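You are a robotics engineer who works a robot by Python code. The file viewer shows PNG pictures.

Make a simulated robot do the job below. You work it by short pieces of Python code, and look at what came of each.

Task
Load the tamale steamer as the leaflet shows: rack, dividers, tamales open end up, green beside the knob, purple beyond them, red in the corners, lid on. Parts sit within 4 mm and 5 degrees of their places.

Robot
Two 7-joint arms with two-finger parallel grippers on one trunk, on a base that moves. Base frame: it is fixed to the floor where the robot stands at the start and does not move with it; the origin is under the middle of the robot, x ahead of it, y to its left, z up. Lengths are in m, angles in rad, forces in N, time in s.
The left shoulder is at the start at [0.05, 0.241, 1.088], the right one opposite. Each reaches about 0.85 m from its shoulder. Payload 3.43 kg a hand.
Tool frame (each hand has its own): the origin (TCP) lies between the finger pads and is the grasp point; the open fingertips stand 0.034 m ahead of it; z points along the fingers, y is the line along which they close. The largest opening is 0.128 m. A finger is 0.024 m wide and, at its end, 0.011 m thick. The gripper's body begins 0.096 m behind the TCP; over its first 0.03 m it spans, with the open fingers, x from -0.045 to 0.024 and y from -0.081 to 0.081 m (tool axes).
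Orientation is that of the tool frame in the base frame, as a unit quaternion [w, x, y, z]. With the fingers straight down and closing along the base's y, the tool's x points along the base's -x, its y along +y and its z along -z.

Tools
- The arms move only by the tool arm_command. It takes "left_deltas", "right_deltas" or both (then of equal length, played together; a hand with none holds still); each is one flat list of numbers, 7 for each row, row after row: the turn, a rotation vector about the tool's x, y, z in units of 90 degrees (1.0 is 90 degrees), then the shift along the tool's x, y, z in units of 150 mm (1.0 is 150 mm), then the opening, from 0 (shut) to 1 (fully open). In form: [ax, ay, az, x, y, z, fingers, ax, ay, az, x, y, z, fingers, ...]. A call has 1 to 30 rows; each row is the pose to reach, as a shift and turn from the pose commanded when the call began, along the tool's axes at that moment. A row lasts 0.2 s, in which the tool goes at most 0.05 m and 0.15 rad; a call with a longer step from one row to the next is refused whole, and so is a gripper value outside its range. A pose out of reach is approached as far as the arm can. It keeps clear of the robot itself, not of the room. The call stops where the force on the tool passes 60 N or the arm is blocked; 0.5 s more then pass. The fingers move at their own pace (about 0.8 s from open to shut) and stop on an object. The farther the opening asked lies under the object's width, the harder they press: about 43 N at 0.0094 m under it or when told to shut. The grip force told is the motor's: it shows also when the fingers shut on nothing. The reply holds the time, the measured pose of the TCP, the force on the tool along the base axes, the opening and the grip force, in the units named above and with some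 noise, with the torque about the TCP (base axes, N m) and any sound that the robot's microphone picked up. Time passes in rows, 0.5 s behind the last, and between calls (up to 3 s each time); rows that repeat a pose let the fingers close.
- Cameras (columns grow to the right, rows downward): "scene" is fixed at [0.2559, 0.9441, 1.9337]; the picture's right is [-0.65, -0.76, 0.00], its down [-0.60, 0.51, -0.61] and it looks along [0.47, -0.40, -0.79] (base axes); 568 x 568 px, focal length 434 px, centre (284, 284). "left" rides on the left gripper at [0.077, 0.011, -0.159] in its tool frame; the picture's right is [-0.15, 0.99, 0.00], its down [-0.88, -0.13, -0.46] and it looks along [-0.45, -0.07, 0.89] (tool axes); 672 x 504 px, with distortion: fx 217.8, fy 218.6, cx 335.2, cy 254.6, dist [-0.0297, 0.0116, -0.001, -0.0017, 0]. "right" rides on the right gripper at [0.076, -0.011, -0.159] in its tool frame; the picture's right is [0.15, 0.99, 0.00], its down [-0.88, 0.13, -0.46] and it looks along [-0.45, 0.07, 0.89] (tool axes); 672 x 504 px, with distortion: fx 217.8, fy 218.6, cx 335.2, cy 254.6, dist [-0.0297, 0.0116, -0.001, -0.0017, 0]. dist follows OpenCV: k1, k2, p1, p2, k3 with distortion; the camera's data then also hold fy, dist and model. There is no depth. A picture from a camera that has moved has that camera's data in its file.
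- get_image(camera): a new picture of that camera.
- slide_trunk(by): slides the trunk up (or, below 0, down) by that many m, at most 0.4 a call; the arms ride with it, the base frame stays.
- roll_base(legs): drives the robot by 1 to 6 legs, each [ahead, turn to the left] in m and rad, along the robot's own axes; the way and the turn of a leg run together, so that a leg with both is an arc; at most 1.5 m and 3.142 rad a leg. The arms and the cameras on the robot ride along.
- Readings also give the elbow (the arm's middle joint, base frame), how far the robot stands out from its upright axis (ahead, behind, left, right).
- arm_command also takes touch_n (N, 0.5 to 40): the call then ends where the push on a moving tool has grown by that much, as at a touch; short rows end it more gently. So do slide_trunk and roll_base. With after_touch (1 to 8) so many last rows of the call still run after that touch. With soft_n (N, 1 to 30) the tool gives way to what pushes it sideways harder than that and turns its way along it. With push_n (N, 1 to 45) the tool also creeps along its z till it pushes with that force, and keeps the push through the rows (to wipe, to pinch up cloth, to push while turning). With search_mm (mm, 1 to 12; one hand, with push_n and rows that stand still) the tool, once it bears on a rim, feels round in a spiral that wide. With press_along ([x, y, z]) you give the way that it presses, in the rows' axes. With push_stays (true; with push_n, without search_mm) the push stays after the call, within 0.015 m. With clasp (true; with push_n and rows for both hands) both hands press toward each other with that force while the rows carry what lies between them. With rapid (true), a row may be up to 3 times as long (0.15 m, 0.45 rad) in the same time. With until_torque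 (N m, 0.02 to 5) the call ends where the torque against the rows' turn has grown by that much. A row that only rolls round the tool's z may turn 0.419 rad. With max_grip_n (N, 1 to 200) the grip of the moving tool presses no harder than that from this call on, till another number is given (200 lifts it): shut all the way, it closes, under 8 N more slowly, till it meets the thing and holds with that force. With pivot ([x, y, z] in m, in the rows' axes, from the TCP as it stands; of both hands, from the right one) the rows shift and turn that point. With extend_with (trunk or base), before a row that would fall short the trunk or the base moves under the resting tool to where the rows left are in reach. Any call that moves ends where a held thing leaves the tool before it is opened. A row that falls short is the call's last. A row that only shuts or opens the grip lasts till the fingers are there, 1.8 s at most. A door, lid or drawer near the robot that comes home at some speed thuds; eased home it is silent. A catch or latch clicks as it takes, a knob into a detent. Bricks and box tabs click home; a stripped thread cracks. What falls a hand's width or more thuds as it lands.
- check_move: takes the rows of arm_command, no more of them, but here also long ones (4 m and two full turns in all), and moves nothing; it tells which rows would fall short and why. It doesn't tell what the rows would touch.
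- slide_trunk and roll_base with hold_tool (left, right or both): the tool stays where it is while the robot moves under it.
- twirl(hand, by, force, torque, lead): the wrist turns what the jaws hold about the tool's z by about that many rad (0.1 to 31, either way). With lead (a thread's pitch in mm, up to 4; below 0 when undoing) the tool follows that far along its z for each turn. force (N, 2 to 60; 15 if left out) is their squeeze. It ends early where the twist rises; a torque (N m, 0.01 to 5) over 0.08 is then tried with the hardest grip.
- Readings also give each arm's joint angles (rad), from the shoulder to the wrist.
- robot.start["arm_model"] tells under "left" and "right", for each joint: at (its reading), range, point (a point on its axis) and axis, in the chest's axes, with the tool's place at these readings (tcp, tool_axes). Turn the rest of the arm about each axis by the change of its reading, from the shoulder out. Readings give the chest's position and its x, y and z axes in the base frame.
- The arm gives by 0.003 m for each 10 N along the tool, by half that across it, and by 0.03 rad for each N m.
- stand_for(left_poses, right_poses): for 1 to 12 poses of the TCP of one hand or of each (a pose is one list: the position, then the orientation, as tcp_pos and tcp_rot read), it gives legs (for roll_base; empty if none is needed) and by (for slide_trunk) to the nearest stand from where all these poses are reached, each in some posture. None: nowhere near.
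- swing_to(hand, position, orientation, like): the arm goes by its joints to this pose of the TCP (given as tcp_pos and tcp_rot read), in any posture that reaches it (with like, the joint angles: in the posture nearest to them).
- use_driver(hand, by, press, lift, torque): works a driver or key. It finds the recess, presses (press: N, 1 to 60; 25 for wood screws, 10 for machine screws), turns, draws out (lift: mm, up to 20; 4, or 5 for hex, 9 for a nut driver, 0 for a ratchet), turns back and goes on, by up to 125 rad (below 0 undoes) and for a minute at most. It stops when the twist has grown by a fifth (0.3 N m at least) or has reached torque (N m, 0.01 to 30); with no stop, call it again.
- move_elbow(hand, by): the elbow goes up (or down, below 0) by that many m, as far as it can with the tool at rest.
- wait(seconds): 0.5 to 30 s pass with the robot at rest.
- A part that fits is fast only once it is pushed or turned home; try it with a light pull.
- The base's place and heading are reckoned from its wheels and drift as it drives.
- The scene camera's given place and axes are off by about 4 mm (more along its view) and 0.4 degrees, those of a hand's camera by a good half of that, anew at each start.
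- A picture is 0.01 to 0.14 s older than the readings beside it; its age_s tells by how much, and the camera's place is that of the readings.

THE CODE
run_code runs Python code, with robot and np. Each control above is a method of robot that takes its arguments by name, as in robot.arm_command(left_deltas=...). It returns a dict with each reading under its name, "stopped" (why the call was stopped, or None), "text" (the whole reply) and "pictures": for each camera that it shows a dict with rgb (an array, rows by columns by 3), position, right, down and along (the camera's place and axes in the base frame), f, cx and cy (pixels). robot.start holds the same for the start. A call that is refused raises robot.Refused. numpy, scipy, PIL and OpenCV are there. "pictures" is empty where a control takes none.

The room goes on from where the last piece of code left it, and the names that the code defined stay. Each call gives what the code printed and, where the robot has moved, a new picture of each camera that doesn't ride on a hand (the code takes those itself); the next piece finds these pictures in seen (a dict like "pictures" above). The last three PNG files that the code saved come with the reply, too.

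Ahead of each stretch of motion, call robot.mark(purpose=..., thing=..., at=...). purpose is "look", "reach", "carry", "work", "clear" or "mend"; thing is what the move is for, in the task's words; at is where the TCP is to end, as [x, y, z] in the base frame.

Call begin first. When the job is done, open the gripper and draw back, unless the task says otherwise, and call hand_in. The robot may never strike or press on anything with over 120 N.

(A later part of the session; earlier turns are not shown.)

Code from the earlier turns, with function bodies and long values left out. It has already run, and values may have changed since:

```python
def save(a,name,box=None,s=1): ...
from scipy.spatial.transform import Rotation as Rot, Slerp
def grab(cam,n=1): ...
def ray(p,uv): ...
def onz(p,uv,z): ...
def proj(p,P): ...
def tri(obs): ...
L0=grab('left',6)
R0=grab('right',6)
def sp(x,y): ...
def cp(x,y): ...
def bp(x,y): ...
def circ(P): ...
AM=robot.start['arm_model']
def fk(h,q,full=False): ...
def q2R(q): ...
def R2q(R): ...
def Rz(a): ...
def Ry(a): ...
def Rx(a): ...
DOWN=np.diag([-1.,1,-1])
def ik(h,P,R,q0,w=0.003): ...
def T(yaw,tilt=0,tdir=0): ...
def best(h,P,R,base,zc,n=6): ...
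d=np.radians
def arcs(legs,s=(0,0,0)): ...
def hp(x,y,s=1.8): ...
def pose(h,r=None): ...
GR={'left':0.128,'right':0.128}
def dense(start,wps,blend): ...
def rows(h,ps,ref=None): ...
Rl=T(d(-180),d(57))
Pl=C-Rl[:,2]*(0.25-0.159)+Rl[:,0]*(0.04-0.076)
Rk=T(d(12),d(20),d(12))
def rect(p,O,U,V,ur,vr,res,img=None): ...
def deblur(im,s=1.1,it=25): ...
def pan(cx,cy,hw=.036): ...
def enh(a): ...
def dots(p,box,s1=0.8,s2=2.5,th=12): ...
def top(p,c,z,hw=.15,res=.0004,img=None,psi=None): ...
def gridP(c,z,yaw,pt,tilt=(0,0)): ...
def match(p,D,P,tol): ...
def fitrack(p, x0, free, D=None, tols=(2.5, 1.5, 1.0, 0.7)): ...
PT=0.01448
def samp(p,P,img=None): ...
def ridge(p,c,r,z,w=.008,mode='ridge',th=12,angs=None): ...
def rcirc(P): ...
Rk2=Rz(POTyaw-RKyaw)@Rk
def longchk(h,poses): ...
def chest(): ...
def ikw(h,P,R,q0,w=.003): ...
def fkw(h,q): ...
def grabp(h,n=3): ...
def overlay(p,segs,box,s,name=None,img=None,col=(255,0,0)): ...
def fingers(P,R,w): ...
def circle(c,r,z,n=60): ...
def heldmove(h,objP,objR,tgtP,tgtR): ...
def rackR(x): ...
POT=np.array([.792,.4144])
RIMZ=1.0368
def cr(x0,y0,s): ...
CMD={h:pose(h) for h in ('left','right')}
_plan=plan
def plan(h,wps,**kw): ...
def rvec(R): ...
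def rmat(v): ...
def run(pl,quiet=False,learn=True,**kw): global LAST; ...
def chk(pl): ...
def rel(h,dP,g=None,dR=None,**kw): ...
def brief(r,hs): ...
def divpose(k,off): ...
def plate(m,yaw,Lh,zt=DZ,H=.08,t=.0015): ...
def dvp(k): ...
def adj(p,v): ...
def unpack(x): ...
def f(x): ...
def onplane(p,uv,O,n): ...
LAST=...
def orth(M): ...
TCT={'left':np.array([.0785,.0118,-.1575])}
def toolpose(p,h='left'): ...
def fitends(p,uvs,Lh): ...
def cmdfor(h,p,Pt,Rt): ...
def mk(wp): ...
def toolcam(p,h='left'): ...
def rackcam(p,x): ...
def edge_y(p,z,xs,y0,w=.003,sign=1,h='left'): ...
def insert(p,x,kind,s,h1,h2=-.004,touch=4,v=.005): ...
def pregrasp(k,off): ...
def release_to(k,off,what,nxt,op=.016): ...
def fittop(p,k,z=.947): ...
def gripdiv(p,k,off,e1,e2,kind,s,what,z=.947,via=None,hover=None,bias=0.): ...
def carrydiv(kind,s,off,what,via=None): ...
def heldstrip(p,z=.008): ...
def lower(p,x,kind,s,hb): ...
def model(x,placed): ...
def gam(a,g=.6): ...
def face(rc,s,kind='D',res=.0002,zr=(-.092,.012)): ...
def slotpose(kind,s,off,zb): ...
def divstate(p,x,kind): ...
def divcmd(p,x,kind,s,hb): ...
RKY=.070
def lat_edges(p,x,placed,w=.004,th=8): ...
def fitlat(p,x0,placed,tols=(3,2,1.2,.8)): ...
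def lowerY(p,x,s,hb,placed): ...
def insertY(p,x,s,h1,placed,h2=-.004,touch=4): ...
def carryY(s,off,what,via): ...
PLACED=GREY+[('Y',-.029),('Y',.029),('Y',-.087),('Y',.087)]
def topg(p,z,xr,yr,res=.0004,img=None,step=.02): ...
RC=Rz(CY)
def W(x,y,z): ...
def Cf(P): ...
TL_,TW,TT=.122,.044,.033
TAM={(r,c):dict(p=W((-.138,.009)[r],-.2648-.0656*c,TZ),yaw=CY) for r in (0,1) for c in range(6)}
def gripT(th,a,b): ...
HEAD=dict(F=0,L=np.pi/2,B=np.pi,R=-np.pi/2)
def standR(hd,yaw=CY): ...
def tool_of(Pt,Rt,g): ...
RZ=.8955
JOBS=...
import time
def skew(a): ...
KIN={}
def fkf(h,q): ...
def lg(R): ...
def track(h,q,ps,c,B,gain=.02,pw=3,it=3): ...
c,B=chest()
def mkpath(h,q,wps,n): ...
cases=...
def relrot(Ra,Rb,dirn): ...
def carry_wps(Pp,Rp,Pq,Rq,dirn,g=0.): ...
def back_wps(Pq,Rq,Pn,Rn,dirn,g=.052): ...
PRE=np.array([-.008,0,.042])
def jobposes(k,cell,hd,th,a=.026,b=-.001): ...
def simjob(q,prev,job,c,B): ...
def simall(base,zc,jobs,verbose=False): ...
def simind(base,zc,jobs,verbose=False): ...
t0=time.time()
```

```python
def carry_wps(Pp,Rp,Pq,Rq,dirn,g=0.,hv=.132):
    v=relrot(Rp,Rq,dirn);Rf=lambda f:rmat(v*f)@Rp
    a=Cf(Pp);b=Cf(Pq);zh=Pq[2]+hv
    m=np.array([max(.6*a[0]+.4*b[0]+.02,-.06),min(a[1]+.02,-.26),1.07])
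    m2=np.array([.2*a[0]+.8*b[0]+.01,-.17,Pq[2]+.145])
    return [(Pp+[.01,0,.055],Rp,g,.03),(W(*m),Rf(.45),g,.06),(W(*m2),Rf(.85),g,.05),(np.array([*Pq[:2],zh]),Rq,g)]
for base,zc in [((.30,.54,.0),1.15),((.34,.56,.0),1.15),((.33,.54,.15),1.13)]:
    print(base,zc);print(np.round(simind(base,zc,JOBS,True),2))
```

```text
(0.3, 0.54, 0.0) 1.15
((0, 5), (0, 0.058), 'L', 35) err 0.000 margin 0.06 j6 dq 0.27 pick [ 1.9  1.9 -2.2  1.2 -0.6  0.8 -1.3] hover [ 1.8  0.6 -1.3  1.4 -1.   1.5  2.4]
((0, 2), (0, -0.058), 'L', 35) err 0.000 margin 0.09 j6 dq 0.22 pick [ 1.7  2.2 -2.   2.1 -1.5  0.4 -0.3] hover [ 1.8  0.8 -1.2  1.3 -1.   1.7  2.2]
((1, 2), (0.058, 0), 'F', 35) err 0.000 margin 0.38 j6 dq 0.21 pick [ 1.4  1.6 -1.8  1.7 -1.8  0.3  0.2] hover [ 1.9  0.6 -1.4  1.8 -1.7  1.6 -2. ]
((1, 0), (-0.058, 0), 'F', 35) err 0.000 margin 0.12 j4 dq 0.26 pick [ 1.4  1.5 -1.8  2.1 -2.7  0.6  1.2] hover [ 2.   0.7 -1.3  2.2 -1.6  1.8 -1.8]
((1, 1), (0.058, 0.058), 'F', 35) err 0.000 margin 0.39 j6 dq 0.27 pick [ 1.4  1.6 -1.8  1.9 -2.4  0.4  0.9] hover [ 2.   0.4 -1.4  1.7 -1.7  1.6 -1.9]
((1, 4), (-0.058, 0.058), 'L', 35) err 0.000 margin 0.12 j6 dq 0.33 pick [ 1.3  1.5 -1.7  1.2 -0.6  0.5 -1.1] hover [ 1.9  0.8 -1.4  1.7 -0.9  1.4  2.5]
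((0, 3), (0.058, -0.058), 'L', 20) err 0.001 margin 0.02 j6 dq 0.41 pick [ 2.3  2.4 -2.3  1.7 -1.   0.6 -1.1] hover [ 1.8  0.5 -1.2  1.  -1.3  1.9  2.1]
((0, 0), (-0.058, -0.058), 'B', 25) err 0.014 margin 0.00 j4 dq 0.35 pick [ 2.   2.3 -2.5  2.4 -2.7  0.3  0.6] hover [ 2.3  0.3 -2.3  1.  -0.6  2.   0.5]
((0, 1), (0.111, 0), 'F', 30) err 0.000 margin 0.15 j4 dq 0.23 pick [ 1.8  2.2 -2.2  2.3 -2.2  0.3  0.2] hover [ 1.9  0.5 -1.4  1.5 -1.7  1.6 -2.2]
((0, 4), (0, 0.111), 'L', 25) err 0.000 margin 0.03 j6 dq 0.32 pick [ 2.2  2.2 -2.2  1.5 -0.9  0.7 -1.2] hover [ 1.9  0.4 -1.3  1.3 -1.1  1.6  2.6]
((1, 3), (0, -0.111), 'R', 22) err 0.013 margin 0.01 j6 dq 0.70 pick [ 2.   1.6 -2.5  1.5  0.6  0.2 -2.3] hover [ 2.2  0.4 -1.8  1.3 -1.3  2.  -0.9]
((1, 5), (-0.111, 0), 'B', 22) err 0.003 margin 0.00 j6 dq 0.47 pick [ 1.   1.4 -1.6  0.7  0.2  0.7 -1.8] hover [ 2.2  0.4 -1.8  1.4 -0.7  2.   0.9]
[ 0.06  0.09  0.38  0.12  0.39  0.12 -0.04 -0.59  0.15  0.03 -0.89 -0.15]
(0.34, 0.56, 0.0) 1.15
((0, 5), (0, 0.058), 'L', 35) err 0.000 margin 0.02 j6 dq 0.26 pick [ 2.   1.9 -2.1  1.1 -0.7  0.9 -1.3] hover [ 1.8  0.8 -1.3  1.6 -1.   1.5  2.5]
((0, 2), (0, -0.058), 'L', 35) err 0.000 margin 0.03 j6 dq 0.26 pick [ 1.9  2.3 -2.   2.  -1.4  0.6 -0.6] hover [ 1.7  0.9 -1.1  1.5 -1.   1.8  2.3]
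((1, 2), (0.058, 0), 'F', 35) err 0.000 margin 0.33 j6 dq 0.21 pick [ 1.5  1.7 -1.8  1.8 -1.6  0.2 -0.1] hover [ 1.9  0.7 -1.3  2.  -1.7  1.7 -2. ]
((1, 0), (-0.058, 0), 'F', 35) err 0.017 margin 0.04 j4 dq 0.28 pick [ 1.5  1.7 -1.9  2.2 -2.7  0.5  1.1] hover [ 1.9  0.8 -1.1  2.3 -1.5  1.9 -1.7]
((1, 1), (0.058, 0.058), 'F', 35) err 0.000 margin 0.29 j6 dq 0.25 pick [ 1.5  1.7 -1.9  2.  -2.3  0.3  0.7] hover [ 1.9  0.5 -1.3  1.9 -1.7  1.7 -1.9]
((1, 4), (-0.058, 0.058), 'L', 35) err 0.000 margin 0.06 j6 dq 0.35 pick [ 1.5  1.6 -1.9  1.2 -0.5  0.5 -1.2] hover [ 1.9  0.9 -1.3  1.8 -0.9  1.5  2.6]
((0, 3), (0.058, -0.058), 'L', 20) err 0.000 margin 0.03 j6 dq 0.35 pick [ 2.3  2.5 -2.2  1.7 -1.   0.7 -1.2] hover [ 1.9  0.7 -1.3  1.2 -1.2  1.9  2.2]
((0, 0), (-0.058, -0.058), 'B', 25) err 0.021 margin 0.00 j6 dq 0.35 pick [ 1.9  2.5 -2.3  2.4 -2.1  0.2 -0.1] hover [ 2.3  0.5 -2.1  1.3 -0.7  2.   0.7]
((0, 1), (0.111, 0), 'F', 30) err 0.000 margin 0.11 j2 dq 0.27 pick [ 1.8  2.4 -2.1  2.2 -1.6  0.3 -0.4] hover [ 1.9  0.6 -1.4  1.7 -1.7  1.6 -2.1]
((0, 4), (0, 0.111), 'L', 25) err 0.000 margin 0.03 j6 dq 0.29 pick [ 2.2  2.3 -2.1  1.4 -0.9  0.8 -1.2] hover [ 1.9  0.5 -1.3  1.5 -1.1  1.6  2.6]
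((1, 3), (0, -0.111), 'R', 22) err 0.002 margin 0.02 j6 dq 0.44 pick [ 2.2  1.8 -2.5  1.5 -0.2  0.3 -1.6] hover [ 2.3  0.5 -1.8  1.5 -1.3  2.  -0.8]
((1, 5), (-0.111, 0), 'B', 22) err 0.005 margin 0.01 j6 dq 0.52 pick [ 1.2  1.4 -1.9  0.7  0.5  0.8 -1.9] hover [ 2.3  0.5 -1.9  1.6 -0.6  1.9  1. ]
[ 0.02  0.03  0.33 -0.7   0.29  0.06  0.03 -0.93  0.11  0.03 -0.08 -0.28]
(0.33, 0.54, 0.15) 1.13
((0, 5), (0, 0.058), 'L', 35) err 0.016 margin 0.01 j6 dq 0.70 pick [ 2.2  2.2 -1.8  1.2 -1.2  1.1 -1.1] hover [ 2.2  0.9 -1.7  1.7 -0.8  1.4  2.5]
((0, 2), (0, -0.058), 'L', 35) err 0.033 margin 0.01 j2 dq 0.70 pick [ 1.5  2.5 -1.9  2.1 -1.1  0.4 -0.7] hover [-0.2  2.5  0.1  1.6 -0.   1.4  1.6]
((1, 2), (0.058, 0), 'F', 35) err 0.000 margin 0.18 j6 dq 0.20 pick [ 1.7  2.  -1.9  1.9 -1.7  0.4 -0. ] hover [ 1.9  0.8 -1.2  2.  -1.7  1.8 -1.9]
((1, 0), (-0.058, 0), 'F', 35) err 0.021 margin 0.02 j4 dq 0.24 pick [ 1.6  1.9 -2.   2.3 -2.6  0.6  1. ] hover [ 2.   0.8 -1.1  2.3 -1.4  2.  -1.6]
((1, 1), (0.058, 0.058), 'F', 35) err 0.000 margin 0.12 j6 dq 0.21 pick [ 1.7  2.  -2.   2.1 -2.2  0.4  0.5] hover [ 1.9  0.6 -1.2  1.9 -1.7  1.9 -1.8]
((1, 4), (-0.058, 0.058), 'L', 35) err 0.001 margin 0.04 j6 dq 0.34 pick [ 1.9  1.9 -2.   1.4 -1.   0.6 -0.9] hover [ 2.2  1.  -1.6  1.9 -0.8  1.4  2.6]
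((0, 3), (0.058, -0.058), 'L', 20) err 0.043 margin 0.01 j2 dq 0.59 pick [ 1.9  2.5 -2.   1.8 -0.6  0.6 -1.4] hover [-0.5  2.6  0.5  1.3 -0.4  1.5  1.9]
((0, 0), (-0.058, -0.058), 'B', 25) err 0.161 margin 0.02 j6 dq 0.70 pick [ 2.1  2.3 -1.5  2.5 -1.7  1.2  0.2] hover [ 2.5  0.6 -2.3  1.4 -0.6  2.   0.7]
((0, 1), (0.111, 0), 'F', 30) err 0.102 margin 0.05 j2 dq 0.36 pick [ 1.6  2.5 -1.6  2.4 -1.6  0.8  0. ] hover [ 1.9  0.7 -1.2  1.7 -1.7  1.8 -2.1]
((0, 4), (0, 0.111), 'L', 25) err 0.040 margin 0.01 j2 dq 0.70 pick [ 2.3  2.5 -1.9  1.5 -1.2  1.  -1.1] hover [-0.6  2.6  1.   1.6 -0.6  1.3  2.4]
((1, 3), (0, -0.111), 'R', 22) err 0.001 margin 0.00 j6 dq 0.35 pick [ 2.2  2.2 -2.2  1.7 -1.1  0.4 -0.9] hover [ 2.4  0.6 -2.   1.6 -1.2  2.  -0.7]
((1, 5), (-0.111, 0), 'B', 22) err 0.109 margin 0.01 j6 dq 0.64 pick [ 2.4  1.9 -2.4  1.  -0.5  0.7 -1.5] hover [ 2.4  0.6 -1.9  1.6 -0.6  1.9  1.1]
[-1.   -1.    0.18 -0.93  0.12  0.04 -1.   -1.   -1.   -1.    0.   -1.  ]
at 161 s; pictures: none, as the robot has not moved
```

```python
import os;print(os.cpu_count())
def bfk(q,h='right'):
    P0_,R0_,pts,ax,K,K2,_=KIN[h];N=len(q);R=np.tile(np.eye(3),(N,1,1));t=np.zeros((N,3));pp=np.empty((N,7,3));aa=np.empty((N,7,3))
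    s=np.sin(q);c=1-np.cos(q)
    for i in range(7):
        pp[:,i]=R@pts[i]+t;aa[:,i]=R@ax[i]
        R=R@(np.eye(3)+s[:,i,None,None]*K[i]+c[:,i,None,None]*K2[i]);t=pp[:,i]-R@pts[i]
    return R@P0_+t,R@R0_,pp,aa
RG=KIN['right'][6];MID=RG.mean(1);HSP=(RG[:,1]-RG[:,0])/2
def btrack(q,Ps,Rs,c,B,gain=.08,it=2):
    N,M=Ps.shape[:2];q=np.array(np.broadcast_to(q,(N,7)));Q=np.empty((N,M,7));E=np.empty((N,M));EL=np.empty((N,M,2,3))
    Ps=(Ps-c)@B;Rs=B.T@Rs
    for m in range(M):
        for k in range(it):
            P,R,pp,aa=bfk(q);J=np.concatenate([np.cross(aa,P[:,None]-pp),.3*aa],2)
            D=Rs[:,m]@R.transpose(0,2,1);e=np.c_[Ps[:,m]-P,.15*np.c_[D[:,2,1]-D[:,1,2],D[:,0,2]-D[:,2,0],D[:,1,0]-D[:,0,1]]]
            z=-gain/it*((q-MID)/HSP)**3;Jt=J.transpose(0,2,1)
            dq=(J@np.linalg.solve(Jt@J+1e-5*np.eye(6),(e-(Jt@z[...,None])[...,0])[...,None]))[...,0]+z
            dq*=np.minimum(1,.35/np.maximum(abs(dq).max(1),1e-9))[:,None];q=np.clip(q+dq,RG[:,0],RG[:,1])
        Q[:,m]=q;E[:,m]=np.linalg.norm(e,axis=1);EL[:,m]=pp[:,[3,5]]
    return Q,E,EL
def bT(o):
    """o[...,3]: yaw, tilt toward +x, tilt toward +y (counter frame)"""
    sh=o.shape[:-1];o=o.reshape(-1,3);z=np.zeros(len(o))
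    return (RC@(Rot.from_rotvec(np.c_[o[:,2],-o[:,1],z])*Rot.from_rotvec(np.c_[z,z,o[:,0]])).as_matrix()@DOWN).reshape(*sh,3,3)
def opick(th): return np.array([-np.pi,np.pi/2-d(th),0])
def oplace(hd,th):
    y=dict(F=0,N=-2*np.pi,L=-1.5*np.pi,B=-np.pi,R=-np.pi/2)[hd];ps=HEAD['F' if hd=='N' else hd]
    return np.array([y,d(th)*np.cos(ps),d(th)*np.sin(ps)])
HP=np.array([(x,y,z) for x in (-.012,.012) for y in (-.042,.042) for z in (.034,-.01,-.055)]+[(x,y,z) for x in (-.045,.024) for y in (-.081,0,.081) for z in (-.096,-.135)]+[(.105,y,z) for y in (-.04,.02) for z in (-.14,-.18)]+[(x,y,-.22) for x,y in ((.05,0),(-.05,0),(0,.05),(0,-.05))])
def tampts(g): return (np.array([(x,y,z) for x in (0,.04,.08,TL_) for y,z in ((.022,.008),(-.022,.008),(.022,-.008),(-.022,-.008),(0,.0165),(0,-.0165))])-g[0])@g[1]
def sdbox(X,lo,hi):
    q=np.maximum(np.array(lo)-X,X-np.array(hi));return np.linalg.norm(np.maximum(q,0),axis=-1)+np.minimum(q.max(-1),0)
def clear(Ps,Rs,pts):
    X=Ps[...,None,:]+np.einsum('...ij,kj->...ki',Rs,pts);X=(X-[*POT,0])@RC;r=np.hypot(X[...,0],X[...,1]);z=X[...,2]
    wall=np.hypot(np.maximum(abs(r-.138)-.002,0),np.maximum(z-RIMZ,0))-np.where((r<.14)&(z<1.017),1.017-z,0)
    inside=np.where(r<.138,z-1.017+.008,1);hnd=sdbox(X,(-.04,-.17,.99),(.04,-.13,1.013))
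    tray=sdbox(X,(-.15,-.63,.8),(.15,-.22,.902))+.008
    leaf=np.where((X[...,1]<-.31)&(z<1.14),-(X[...,0]-.225)*.83+(z-.865)*.56,1)
    return np.minimum.reduce([wall,inside,hnd,tray,leaf]).min(-1)
def sst(x): x=np.clip(x,0,1);return x*x*(3-2*x)
from scipy.interpolate import BSpline
def basis(M): return BSpline.design_matrix(np.linspace(0,1,M),np.r_[0,0,0,0,1/3,2/3,1,1,1,1],3).toarray()
# parameters: h0, c1(3), c2(3), h1, yaw start/end, tilt start/end
def bpath(u,p0,o0,p1,o1,M=26):
    N=len(u);dl=p1-p0
    Cp=np.stack([np.tile(p0,(N,1)),p0+u[:,0:1]*[0,0,1],p0+dl*.33+u[:,1:4],p0+dl*.67+u[:,4:7],p1+u[:,7:8]*[0,0,1],np.tile(p1,(N,1))],1)
    Ps=np.einsum('mk,nkj->nmj',basis(M),Cp);s=np.linspace(0,1,M)
    ramp=lambda a,b:.5*sst((s-a)/(b-a))+.5*np.clip((s-a)/(b-a),0,1)
    fy=ramp(u[:,8:9],u[:,9:10]);ft=ramp(u[:,10:11],u[:,11:12])
    return Ps,bT(o0+np.stack([fy,ft,ft],-1)*(o1-o0))
LO=np.array([.005,-.12,-.1,-.08,-.12,-.1,-.08,0.,0,.55,0,.55]);HI=np.array([.07,.15,.1,.14,.15,.1,.14,.05,.45,1,.5,1])
def costof(Q,E,EL,Ps,Rs,pts):
    m=np.minimum(Q-RG[:,0],RG[:,1]-Q).min((1,2));cl=clear(Ps,Rs,pts)[:,1:].min(1)
    dp=np.linalg.norm(np.diff(Ps,axis=1),axis=2);dr=np.arccos(np.clip((np.einsum('nmij,nmij->nm',Rs[:,1:],Rs[:,:-1])-1)/2,-1,1))
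    dq=abs(np.diff(Q,axis=1));dur=np.maximum.reduce([dp/.042,dr/.135,dq.max(2)/.25]).sum(1)
    tors=sdbox(EL,(-.15,-.18,-.5),(.13,.18,.1)).min((1,2))
    cost=dur*.02+dp.sum(1)*.8+dq.sum((1,2))*.02+4*np.maximum(.25-m,0)+150*np.maximum(.016-cl,0)+60*np.maximum(E.max(1)-.012,0)+20*np.maximum(.06-tors,0)
    return cost,m,cl,dur
def optpath(q,p0,o0,p1,o1,pts,c,B,ext,N=60,gens=6,seed=0):
    rg=np.random.default_rng(seed);mu=np.array([.03,.02,0,.03,.02,0,.04,.015,.08,.92,.15,.95]);sg=(HI-LO)*.25;best_=None
    for gI in range(gens):
        u=np.clip(mu+sg*rg.standard_normal((N,12)),LO,HI);u[0]=mu
        if best_: u[1]=best_[1]
        Ps,Rs=bpath(u,p0,o0,p1,o1);M=Ps.shape[1]
        Pe=np.concatenate([Ps,np.broadcast_to(np.linspace(p1,p1+ext,5)[1:],(N,4,3))],1);Re=np.concatenate([Rs,np.repeat(Rs[:,-1:],4,1)],1)
        Q,E,EL=btrack(q,Pe,Re,c,B);cost,m,cl,dur=costof(Q,E,EL,Ps,Rs,pts) if False else costof2(Q,E,EL,Ps,Rs,pts)
        i=np.argsort(cost)
        if best_ is None or cost[i[0]]<=best_[0]: j=i[0];best_=(cost[j],u[j],Q[j],m[j],cl[j],dur[j],Ps[j],Rs[j])
        el=u[i[:max(5,N//7)]];mu=el.mean(0);sg=.35*sg+.65*el.std(0)+.002
    return best_
def costof2(Q,E,EL,Ps,Rs,pts):
    M=Ps.shape[1];cost,m,cl,dur=costof(Q[:,:M],E[:,:M],EL[:,:M],Ps,Rs,pts)
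    m2=np.minimum(Q-RG[:,0],RG[:,1]-Q).min((1,2))
    return cost+4*(np.maximum(.25-m2,0)-np.maximum(.25-m,0))+60*np.maximum(E[:,M:].max(1)-.012,0)+.02*abs(np.diff(Q[:,M-1:],axis=1)).sum((1,2)),m2,cl,dur
HOV=.13;LIFT=.04
def evaljob(job,c,B,prev,q,verbose=True,**kw):
    k,cell,hd,th=job;h2='F' if hd=='N' else hd;Pp,Rp,Pq,Rq=jobposes(k,cell,h2,th);g=gripT(d(th),.026,-.001)
    b1=optpath(q,prev[0],prev[1],Pp+[0,0,LIFT],opick(th),HP,c,B,np.array([0,0,-LIFT]),**kw)
    b2=optpath(b1[2][-5],Pp+[0,0,LIFT],opick(th),Pq+[0,0,HOV],oplace(hd,th),np.r_[HP,tampts(g)],c,B,np.array([0,0,-HOV]),**kw)
    if verbose: print(job,'| go c%.2f m%.2f cl%.3f n%.0f'%(b1[0],*b1[3:6]),np.round(b1[2][-1],1),'| carry c%.2f m%.2f cl%.3f n%.0f'%(b2[0],*b2[3:6]),np.round(b2[2][-5],1))
    return b1,b2,(Pq+[0,0,.065],oplace(hd,th)),b2[2][-3]
print(np.abs(bT(opick(35))-jobposes((0,0),(0,0),'F',35)[1]).max(),[np.abs(bT(oplace(h,30))-jobposes((0,0),(0,0),h,30)[3]).max() for h in 'FLBR'])
def evalstand(base,zc,jobs,indep=False,**kw):
    c=np.array([base[0],base[1],zc]);B=Rz(base[2]);_,_,Pq,Rq=jobposes((0,5),(0,0),'L',40);Pq=Pq+[0,0,.065]
    q,e,m=ik('right',B.T@(Pq-c),B.T@Rq,np.array([1.5,.3,-1.5,1.5,-1.3,1.1,2.4]));prev=(Pq,oplace('L',40));o=[]
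    for job in jobs:
        b1,b2,p2,q2=evaljob(job,c,B,prev,q,**kw);o.append((b1[0],b2[0],min(b1[3],b2[3])))
        if not indep: prev,q=p2,q2
    return np.array(o)
JOBS=[((0,5),(0,.058),'L',45),((0,2),(0,-.058),'L',45),((1,2),(.058,0),'F',45),((1,0),(-.058,0),'F',45),
      ((1,1),(.058,.058),'F',45),((0,0),(-.058,.058),'L',45),((0,3),(-.058,-.058),'B',25),((1,4),(.058,-.058),'R',34),
      ((0,1),(.111,0),'F',42),((1,5),(0,.111),'L',42),((0,4),(-.111,0),'B',25),((1,3),(0,-.111),'R',25)]
t0=time.time();o=evalstand((.30,.52,0),1.2,JOBS,True,N=40,gens=4);print(time.time()-t0)
```

```text
2
1.249000902703301e-16 [np.float64(0.0), np.float64(1.1102230246251565e-16), np.float64(3.95516952522712e-16), np.float64(1.1102230246251565e-16)]
((0, 5), (0, 0.058), 'L', 45) | go c0.98 m0.58 cl0.020 n16 [ 1.5  1.7 -1.9  1.2 -0.6  0.6 -1.2] | carry c1.13 m0.40 cl0.017 n18 [ 1.6  0.7 -1.3  1.5 -1.   1.3  2.3]
((0, 2), (0, -0.058), 'L', 45) | go c0.82 m0.38 cl0.022 n16 [ 1.3  2.  -1.8  2.1 -1.9  0.3  0.2] | carry c0.87 m0.26 cl0.017 n17 [ 1.6  0.9 -1.2  1.4 -0.9  1.5  2.1]
((1, 2), (0.058, 0), 'F', 45) | go c0.78 m0.65 cl0.018 n16 [ 1.2  1.5 -1.6  1.7 -1.9  0.4  0.3] | carry c1.01 m0.40 cl0.017 n23 [ 1.9  0.6 -1.5  2.  -2.   1.5 -1.8]
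((1, 0), (-0.058, 0), 'F', 45) | go c0.72 m0.37 cl0.020 n16 [ 1.2  1.4 -1.6  2.  -2.5  0.7  1. ] | carry c1.93 m0.01 cl0.017 n24 [ 2.   0.7 -1.5  2.4 -1.9  1.6 -1.5]
((1, 1), (0.058, 0.058), 'F', 45) | go c0.74 m0.59 cl0.017 n16 [ 1.2  1.5 -1.6  1.9 -2.3  0.5  0.7] | carry c0.99 m0.47 cl0.017 n23 [ 2.   0.4 -1.6  2.  -2.   1.4 -1.6]
((0, 0), (-0.058, 0.058), 'L', 45) | go c1.67 m0.03 cl0.017 n16 [ 1.4  1.8 -2.   2.4 -2.8  0.6  1.1] | carry c1.79 m0.03 cl0.017 n18 [ 1.6  0.9 -1.2  1.8 -1.   1.3  2.5]
((0, 3), (-0.058, -0.058), 'B', 25) | go c1.26 m0.17 cl0.019 n17 [ 2.1  2.3 -2.4  1.8 -0.9  0.4 -1.2] | carry c5.49 m0.00 cl0.012 n17 [ 2.   0.4 -1.7  1.1 -0.9  2.   0.8]
((1, 4), (0.058, -0.058), 'R', 34) | go c0.95 m0.63 cl0.020 n17 [ 0.9  1.5 -1.4  1.2 -0.3  0.3 -1.3] | carry c2.36 m0.00 cl0.017 n21 [ 2.   0.  -1.8  0.9 -1.5  2.  -0.9]
((0, 1), (0.111, 0), 'F', 42) | go c1.02 m0.20 cl0.019 n16 [ 1.5  2.  -2.1  2.3 -2.5  0.4  0.7] | carry c2.40 m0.20 cl0.009 n24 [ 1.9  0.6 -1.5  1.8 -2.   1.4 -1.9]
((1, 5), (0, 0.111), 'L', 42) | go c0.96 m0.62 cl0.018 n16 [ 1.   1.3 -1.3  0.8 -0.7  0.7 -1.1] | carry c2.26 m0.48 cl0.009 n18 [ 1.7  0.6 -1.3  1.5 -1.   1.3  2.5]
((0, 4), (-0.111, 0), 'B', 25) | go c1.32 m0.17 cl0.019 n17 [ 2.3  2.2 -2.4  1.5 -0.9  0.6 -1.3] | carry c3.24 m0.00 cl0.008 n17 [ 1.9  0.4 -1.5  1.4 -0.9  2.   1.1]
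((1, 3), (0, -0.111), 'R', 25) | go c0.97 m0.42 cl0.019 n19 [ 1.1  1.5 -1.8  1.5 -2.  -0.2  0.4] | carry c3.05 m0.06 cl0.008 n21 [ 2.1  0.4 -1.9  1.4 -1.4  1.9 -0.7]
11.202416896820068
at 161 s; pictures: none, as the robot has not moved
```

```python
CRIT=[((1,0),(-.058,0),'F',38),((0,0),(-.058,.058),'L',48),((0,3),(-.058,-.058),'B',20),((1,4),(.058,-.058),'R',29),((0,1),(.111,0),'F',45),((1,3),(-.111,0),'B',20),((1,5),(0,-.111),'R',20)]
t0=time.time()
for base in [(.26,.54,0),(.30,.58,0),(.34,.60,-.1),(.34,.60,-.3),(.30,.52,-.15),(.24,.52,.2),(.26,.60,.2),(.30,.64,0),(.36,.66,-.2)]:
    for zc in (1.17,1.225):
        o=evalstand(base,zc,CRIT,True,N=30,gens=4,verbose=False);print(base,zc,'%.1f'%o[:,:2].sum(),np.round(o[:,2],2),np.round(o[:,:2].sum(1),1))
print(time.time()-t0)
```

```text
(0.26, 0.54, 0) 1.17 23.7 [0.19 0.16 0.   0.   0.32 0.   0.  ] [2.  2.3 4.1 3.  2.9 4.6 4.8]
(0.26, 0.54, 0) 1.225 97.4 [0.11 0.22 0.   0.04 0.34 0.06 0.  ] [ 2.6  1.9  5.5  2.9  2.9  4.3 77.3]
(0.3, 0.58, 0) 1.17 124.6 [0.01 0.16 0.   0.   0.32 0.   0.  ] [  2.7   2.3   4.6   3.4   2.9   6.2 102.5]
(0.3, 0.58, 0) 1.225 28.8 [0.   0.22 0.   0.   0.35 0.   0.07] [3.7 2.  4.1 3.1 2.9 6.2 7. ]
(0.34, 0.6, -0.1) 1.17 26.6 [0.   0.17 0.   0.   0.34 0.   0.01] [3.5 2.2 4.3 3.3 2.9 4.8 5.6]
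(0.34, 0.6, -0.1) 1.225 27.9 [0.   0.23 0.   0.02 0.35 0.06 0.2 ] [4.4 1.9 3.7 3.  2.9 4.7 7.3]
(0.34, 0.6, -0.3) 1.17 27.7 [0.11 0.25 0.   0.04 0.43 0.   0.  ] [2.3 1.6 4.5 2.8 2.9 4.  9.6]
(0.34, 0.6, -0.3) 1.225 29.4 [0.11 0.27 0.   0.11 0.47 0.09 0.18] [ 2.3  1.6  3.5  2.6  2.9  3.7 12.7]
(0.3, 0.52, -0.15) 1.17 21.7 [0.22 0.1  0.   0.   0.25 0.07 0.  ] [1.9 2.8 3.  3.  3.  3.8 4.2]
(0.3, 0.52, -0.15) 1.225 23.7 [0.11 0.16 0.   0.04 0.28 0.18 0.06] [2.5 2.4 5.3 2.8 3.  3.8 4. ]
(0.24, 0.52, 0.2) 1.17 31.3 [0.11 0.08 0.   0.   0.25 0.   0.  ] [2.6 3.  6.6 4.9 3.  4.4 6.9]
(0.24, 0.52, 0.2) 1.225 32.4 [0.   0.14 0.   0.   0.27 0.   0.  ] [5.1 2.6 6.9 3.8 3.  4.3 6.6]
(0.26, 0.6, 0.2) 1.17 30.8 [0.   0.25 0.   0.   0.26 0.   0.  ] [3.  1.6 3.2 5.6 2.9 5.1 9.3]
(0.26, 0.6, 0.2) 1.225 33.7 [0.   0.25 0.03 0.   0.34 0.12 0.  ] [ 4.3  1.6  3.1  5.   2.9  4.2 12.6]
(0.3, 0.64, 0) 1.17 35.5 [0.   0.29 0.   0.   0.41 0.   0.  ] [ 2.8  1.6  5.2  4.9  2.9  5.3 12.8]
(0.3, 0.64, 0) 1.225 34.0 [0.   0.28 0.   0.08 0.44 0.   0.15] [ 2.8  1.6  3.7  3.3  2.9  4.3 15.5]
(0.36, 0.66, -0.2) 1.17 74.3 [0.   0.31 0.   0.   0.42 0.   0.1 ] [ 3.5  1.6  5.1 42.7  2.9  4.5 14.1]
(0.36, 0.66, -0.2) 1.225 38.6 [0.   0.3  0.   0.1  0.47 0.01 0.11] [ 3.8  1.6  4.7  4.2  2.9  4.1 17.3]
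90.64130139350891
at 161 s; pictures: none, as the robot has not moved
```

```python
CRIT=[((1,0),(-.058,0),'F',35),((0,0),(-.058,.058),'L',48),((0,3),(-.058,-.058),'B',18),((0,3),(-.058,-.058),'F',20),((0,3),(.058,-.058),'L',20),((1,4),(.058,-.058),'R',28),((1,3),(-.111,0),'B',18),((1,5),(0,-.111),'R',18)]
t0=time.time()
for base in [(.29,.52,-.15),(.32,.52,-.25),(.29,.54,-.3),(.32,.54,-.4),(.32,.48,-.3),(.28,.50,-.1)]:
    for zc in (1.225,):
        o=evalstand(base,zc,CRIT,True,N=50,gens=6,verbose=(base==(.32,.52,-.25)));print(base,zc,'%.1f'%o[:,:2].sum(),np.round(o[:,2],2),np.round(o[:,:2].sum(1),1))
print(time.time()-t0)
```

```text
(0.29, 0.52, -0.15) 1.225 26.8 [0.   0.18 0.   0.36 0.26 0.07 0.2  0.1 ] [3.3 2.1 3.3 2.1 2.1 2.8 3.3 7.8]
((1, 0), (-0.058, 0), 'F', 35) | go c1.66 m0.04 cl0.019 n18 [ 0.9  1.  -1.3  1.9 -2.8  0.6  1. ] | carry c1.35 m0.15 cl0.016 n24 [ 2.   0.4 -1.5  2.2 -1.7  1.4 -1.7]
((0, 0), (-0.058, 0.058), 'L', 48) | go c1.05 m0.17 cl0.022 n15 [ 1.1  1.4 -1.7  2.3 -2.6  0.7  1. ] | carry c1.18 m0.17 cl0.017 n17 [ 1.5  0.5 -1.2  1.7 -1.   1.3  2.4]
((0, 3), (-0.058, -0.058), 'B', 18) | go c1.38 m0.52 cl0.014 n21 [ 0.8  1.5 -1.6  1.6 -2.  -0.5  0.2] | carry c2.37 m0.00 cl0.017 n15 [ 1.8  0.1 -1.5  1.1 -1.2  2.   0.7]
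((0, 3), (-0.058, -0.058), 'F', 20) | go c1.32 m0.26 cl0.014 n19 [ 0.7  1.5 -1.6  1.6 -2.  -0.5  0.3] | carry c1.14 m0.27 cl0.016 n25 [ 1.8  0.5 -1.3  1.9 -1.6  1.7 -2. ]
((0, 3), (0.058, -0.058), 'L', 20) | go c1.32 m0.26 cl0.014 n19 [ 0.7  1.5 -1.6  1.6 -2.  -0.5  0.3] | carry c1.36 m0.17 cl0.017 n18 [ 1.7  0.1 -1.1  0.9 -1.5  1.8  2. ]
((1, 4), (0.058, -0.058), 'R', 28) | go c0.94 m0.59 cl0.018 n17 [ 0.7  1.  -0.9  1.  -0.8  0.4 -1.2] | carry c1.77 m0.07 cl0.017 n18 [ 1.9 -0.3 -1.7  0.6 -1.6  1.9 -1.1]
((1, 3), (-0.111, 0), 'B', 18) | go c0.92 m0.68 cl0.016 n18 [ 1.   1.1 -1.7  1.3 -2.1 -0.4  0.4] | carry c2.14 m0.23 cl0.009 n15 [ 2.1  0.1 -1.8  1.4 -0.8  1.8  0.9]
((1, 5), (0, -0.111), 'R', 18) | go c2.06 m0.00 cl0.017 n19 [ 1.   0.7 -0.7  0.  -0.6  1.  -1.9] | carry c2.62 m0.14 cl0.008 n17 [ 2.   0.1 -1.7  1.2 -1.4  1.9 -0.9]
(0.32, 0.52, -0.25) 1.225 24.6 [0.04 0.17 0.   0.26 0.17 0.07 0.23 0.  ] [3.  2.2 3.8 2.5 2.7 2.7 3.1 4.7]
(0.29, 0.54, -0.3) 1.225 35.5 [0.2  0.26 0.03 0.44 0.12 0.   0.12 0.21] [ 1.9  1.5  2.9  2.2  3.1 11.7  3.6  8.5]
(0.32, 0.54, -0.4) 1.225 34.1 [0.22 0.26 0.04 0.3  0.24 0.   0.15 0.2 ] [ 1.8  1.5  3.   2.2  2.2 11.4  3.5  8.4]
(0.32, 0.48, -0.3) 1.225 32.3 [0.   0.14 0.11 0.27 0.28 0.   0.21 0.16] [ 3.4  2.5  2.7  2.1  2.1 12.4  3.4  3.7]
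(0.28, 0.5, -0.1) 1.225 23.1 [0.   0.14 0.07 0.26 0.3  0.05 0.2  0.13] [3.6 2.4 2.6 2.2 2.  2.8 3.5 3.8]
79.31734108924866
at 161 s; pictures: none, as the robot has not moved
```

```python
b0=np.array(LAST['robot x, y, heading']);goal=np.array([.298,.518,-.2])
foot=np.array([(.2,.2),(.2,-.2),(.13,.26),(.13,-.26),(.2,0)])
def sweep(legs):
    s=b0;o=[]
    for L,a in legs:
        for t in np.linspace(0,1,8)[1:]: o.append(arcs([(L*t,a*t)],s))
        s=o[-1]
    return np.array(o)
def gap(S):
    X=S[:,0:1]+foot[:,0]*np.cos(S[:,2:3])-foot[:,1]*np.sin(S[:,2:3]);Y=S[:,1:2]+foot[:,0]*np.sin(S[:,2:3])+foot[:,1]*np.cos(S[:,2:3])
    return (0.584+(0.954-Y)*.068-X).min()
from scipy.optimize import minimize
cons=[dict(type='eq',fun=lambda v:sweep(v.reshape(3,2))[-1]-goal),dict(type='ineq',fun=lambda v:gap(sweep(v.reshape(3,2)))-.04)]
r=minimize(lambda v:np.sqrt(v[0::2]**2+(.22*v[1::2])**2+1e-6).sum(),[-.12,-.8,-.12,.2,.08,.45],constraints=cons,method='SLSQP')
legs=r.x.reshape(3,2);print(legs,sweep(legs)[[6,13,20]],gap(sweep(legs)))
Rpark=T(d(90),d(25),d(-90));Ppark=np.array([.785,.63,1.34])-Rpark@TCT['left'];print(Ppark)
dB=Rz(b0[2]-goal[2]);Pnow=np.array([*b0[:2],0])+dB@(Ppark-[*goal[:2],0])-[0,0,.027];Rnow=dB@Rpark;print(Pnow)
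P,R=CMD['left'];GR['left']=.016
pl=[(P,R,.016)]+plan('left',[(np.array([P[0],P[1],1.095]),R,.016,.03),(Pnow,Rnow,.016)])
print(len(pl),chk({'left':pl}));GR['left']=0
```

```text
[[-0.13545 -1.24324]
 [-0.15419  0.52116]
 [ 0.14223  0.58207]] [[ 0.25116  0.45245 -1.30324]
 [ 0.17434  0.58412 -0.78207]
 [ 0.298    0.518   -0.2    ]] 0.040000008166585777
[0.79717 0.6354  1.16408]
[0.8276  0.5584  1.13708]
18 True
at 161 s; pictures: scene
```

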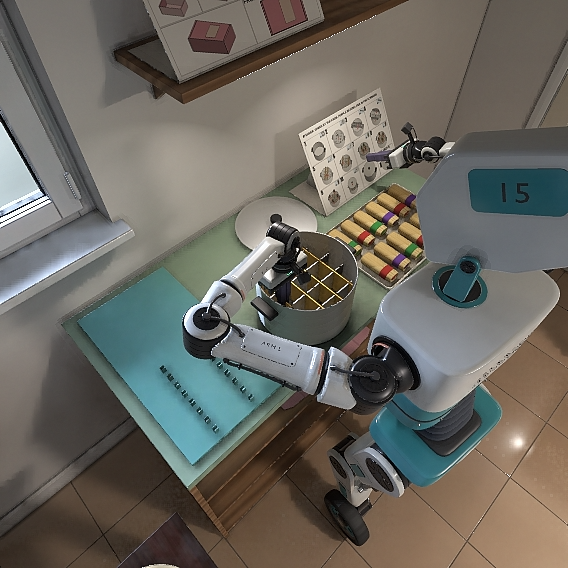

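```python
print('cabinet corner',onz(R0,hp(365,25),0),onz(R0,hp(150,8),0),onz(L0,hp(200,228),0),onz(L0,hp(92,257),0))
print('side table edge',onz(L0,hp(1008,410),.75),onz(L0,hp(1090,0),.75))
S=sweep(legs)
for nm,pt in dict(rhand=(.74,-.46),relbow=(.22,-.57),tail=(-.28,.2),lelbow=(.3,.5)).items():
    X=S[:,0]+pt[0]*np.cos(S[:,2])-pt[1]*np.sin(S[:,2]);Y=S[:,1]+pt[0]*np.sin(S[:,2])+pt[1]*np.cos(S[:,2]);print(nm,np.round(X[::2],2),np.round(Y[::2],2))
robot.mark(purpose='clear',thing='short brass divider',at=[float(x) for x in Pnow])
run({'left':pl})
Lp=grab('left',3);xp=fitlat(Lp,[.792,.415,.8955,RKY,PT,0,0],PLACED);print(xp)
overlay(Lp,model(xp[0],PLACED),(180,0,500,290),3.6,'a.png');
```

```text
cabinet corner [-0.07576 -0.71679  0.     ] [-0.01211 -1.23258  0.     ] [-0.03423 -0.91513  0.     ] [-0.00518 -1.30126 -0.     ]
side table edge [0.57404 1.00696 0.75   ] [0.05653 0.9226  0.75   ]
rhand [0.94 0.65 0.33 0.   0.12 0.22 0.33 0.46 0.63 0.79 0.93] [-0.25 -0.4  -0.45 -0.38 -0.37 -0.34 -0.29 -0.26 -0.23 -0.17 -0.08]
relbow [ 0.41  0.16 -0.07 -0.24 -0.2  -0.15 -0.1  -0.01  0.12  0.26  0.4 ] [-0.23 -0.2  -0.09  0.09  0.06  0.04  0.03 -0.01 -0.06 -0.08 -0.08]
tail [0.11 0.17 0.27 0.37 0.31 0.23 0.16 0.1  0.08 0.07 0.06] [0.64 0.71 0.76 0.78 0.83 0.88 0.91 0.9  0.86 0.82 0.77]
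lelbow [0.74 0.82 0.85 0.81 0.82 0.8  0.76 0.74 0.73 0.72 0.69] [0.79 0.64 0.47 0.3  0.42 0.55 0.67 0.76 0.83 0.89 0.95]
t 165.8 stopped:  chest [0.352, 0.3734, 1.1996]
  left p [0.8287 0.5594 1.1369] F [-0.3, 0.7, -0.1] Tq [-0.01, -0.01, 0.04] w 0.0163 gf 0.1 q [ 2.02  1.02 -1.67  1.76 -1.06  1.43 -0.54]
   err left [ 1.1  1.  -0.2] mm [-0.11 -0.19  0.13] deg; rows 18
(array([ 0.78924,  0.41651,  0.89405,  0.06798,  0.01448, -0.00386,  0.00411]), 60, 291, 0.21)
at 166 s; pictures: scene, a.png
```

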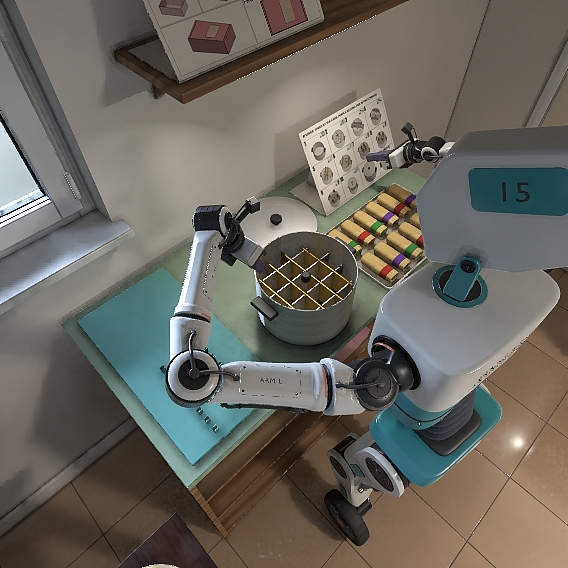

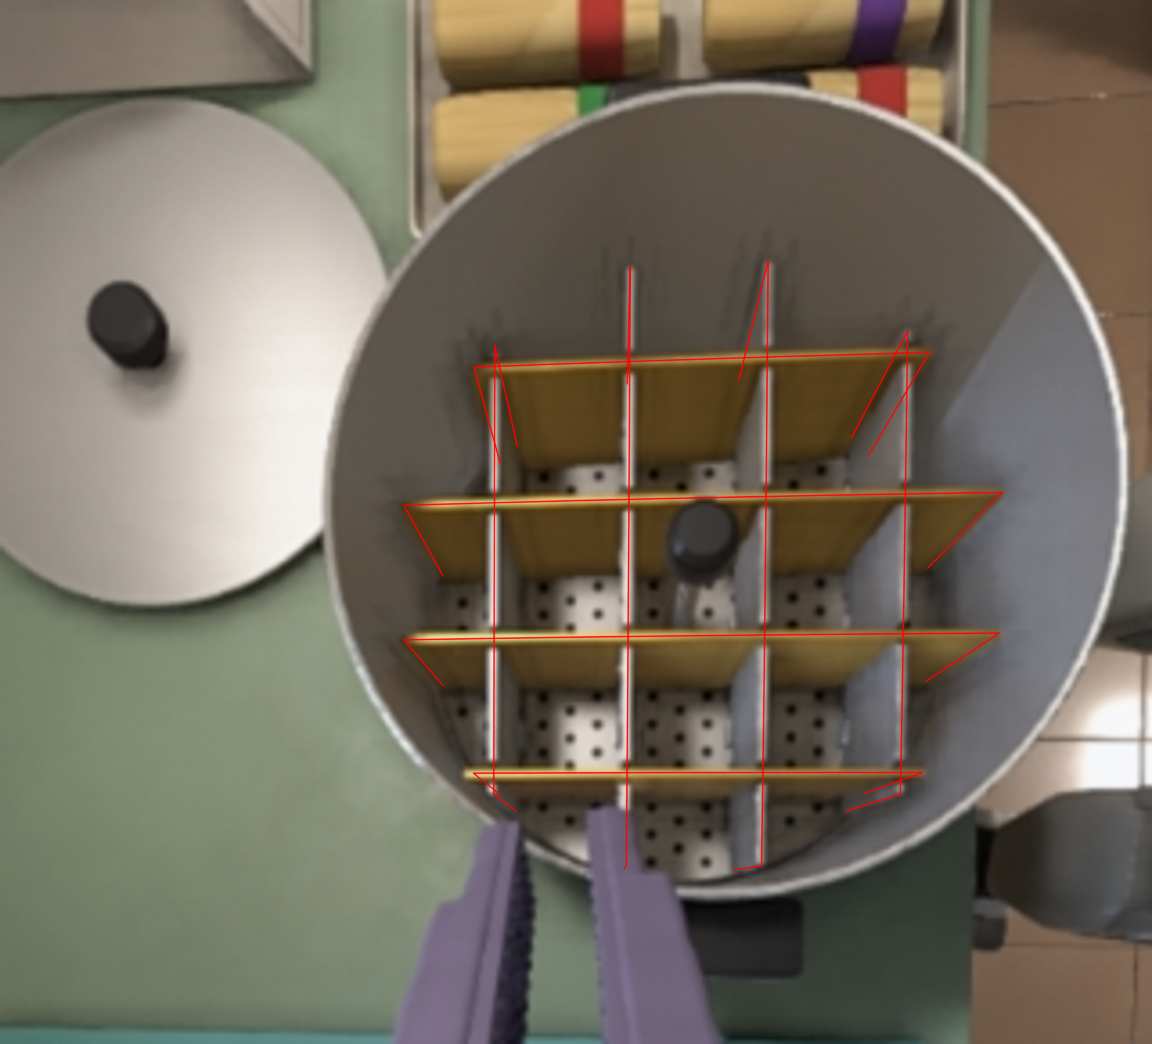

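```python
tail=np.array([(-.28,.2),(-.28,-.2),(-.13,.27),(.13,.27)])
def gap2(S):
    X=S[:,0:1]+tail[:,0]*np.cos(S[:,2:3])-tail[:,1]*np.sin(S[:,2:3]);Y=S[:,1:2]+tail[:,0]*np.sin(S[:,2:3])+tail[:,1]*np.cos(S[:,2:3])
    return (.9226+(X-.0565)*.163-Y).min()
for x0 in ([-.14,-1.2,-.1,0,.05,1.0],[-.2,.3,.12,.6,.1,-1.0]):
    cons=[dict(type='eq',fun=lambda v:sweep(v.reshape(3,2))[-1]-goal),dict(type='ineq',fun=lambda v:gap(sweep(v.reshape(3,2)))-.04),dict(type='ineq',fun=lambda v:gap2(sweep(v.reshape(3,2)))-.07)]
    r=minimize(lambda v:np.sqrt(v[0::2]**2+(.22*v[1::2])**2+1e-6).sum(),x0,constraints=cons,method='SLSQP')
    lg_=r.x.reshape(3,2);S=sweep(lg_);print(r.fun,lg_,S[[6,13,20]],gap(S),gap2(S))
    if x0[1]<0: legs=lg_
S=sweep(legs)
for nm,pt in dict(rhand=(.74,-.46),lhand=(.47,.19)).items():
    X=S[:,0]+pt[0]*np.cos(S[:,2])-pt[1]*np.sin(S[:,2]);Y=S[:,1]+pt[0]*np.sin(S[:,2])+pt[1]*np.cos(S[:,2]);print(nm,np.round(X[::2],2),np.round(Y[::2],2))
```

```text
0.781135182793884 [[-0.16849 -1.5654 ]
 [-0.08944  0.08119]
 [ 0.08066  1.34421]] [[ 0.24868  0.48581 -1.6254 ]
 [ 0.24994  0.57521 -1.54421]
 [ 0.298    0.518   -0.2    ]] 0.040000000192167096 0.07000000344448576
0.8755145146565354 [[-0.21904  0.76136]
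 [ 0.24953  0.55835]
 [ 0.0179  -1.45971]] [[ 0.14681  0.30511  0.70136]
 [ 0.28389  0.50974  1.25971]
 [ 0.298    0.518   -0.2    ]] 0.03999995167959669 0.14098735125012263
rhand [ 0.91  0.53  0.11 -0.25 -0.23 -0.22 -0.2  -0.04  0.3   0.64  0.93] [-0.27 -0.44 -0.42 -0.23 -0.21 -0.2  -0.18 -0.26 -0.33 -0.27 -0.08]
lhand [0.83 0.76 0.61 0.41 0.42 0.44 0.45 0.54 0.68 0.77 0.8 ] [0.43 0.23 0.08 0.01 0.04 0.07 0.1  0.15 0.26 0.43 0.61]
at 166 s; pictures: none, as the robot has not moved
```

```python
robot.mark(purpose='reach',thing='green tamale',at=[.917,-.064,1.04])
LAST=robot.roll_base(legs=[[float(a),float(b)] for a,b in legs]);print(LAST['text'])
if not LAST['stopped']:
    up=min(.027,LAST['trunk travel left (down, up)'][1]-.002)
    LAST=robot.slide_trunk(by=float(up));brief(LAST,['left','right'])
CMD={h:pose(h) for h in ('left','right')}
Lp=grab('left',4);Rp_=grab('right',4)
save(Lp['rgb'],'l.png',None,1.8);save(Rp_['rgb'],'r.png',None,1.5)
```

```text
time_s: 174.2
left_tcp_pos: [0.7904, 0.6563, 1.1363]
left_tcp_rot: [0.147, 0.723, -0.656, 0.16]
left_force: [-0.5, -0.8, 0.2]
left_torque: [0.02, -0.02, 0.0]
left_grip_width: 0.0163
left_grasp_force: 0.0
left_joint angles: [2.014, 1.026, -1.667, 1.758, -1.063, 1.428, -0.541]
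left_elbow: [0.593, 0.9781, 1.2759]
right_tcp_pos: [0.9088, -0.0345, 1.0144]
right_tcp_rot: [0.012, 0.879, -0.018, 0.477]
right_force: [0.3, -0.4, 0.1]
right_torque: [0.01, 0.05, 0.0]
right_grip_width: 0.0
right_grasp_force: 33.4
right_joint angles: [1.808, 1.066, -2.128, 1.306, -1.518, 0.278, 0.173]
right_elbow: [0.4232, -0.0078, 1.2279]
trunk travel left (down, up): [-0.372, 0.029]
robot x, y, heading: [0.2945, 0.5237, -0.171]
stands out: [0.731, 0.28, 0.56, 0.57]
chest position: [0.2984, 0.5227, 1.2018]
chest axes: [[0.9856, -0.1689, 0.0003], [0.1689, 0.9856, 0.0002], [-0.0003, -0.0001, 1.0]]
t 175.2 stopped:  chest [0.299, 0.5241, 1.2264]
  left p [0.7918 0.6579 1.1623] F [0.3, -0.4, -0.3] Tq [0.0, 0.01, 0.01] w 0.0163 gf 0.0 q [ 2.02  1.02 -1.67  1.76 -1.06  1.43 -0.54]
  right p [ 0.9086 -0.0345  1.0412] F [0.4, -0.7, 0.1] Tq [0.04, -0.01, -0.02] w 0.0 gf 33.4 q [ 1.81  1.07 -2.13  1.31 -1.52  0.28  0.17]
at 175 s; pictures: scene, l.png, r.png
```

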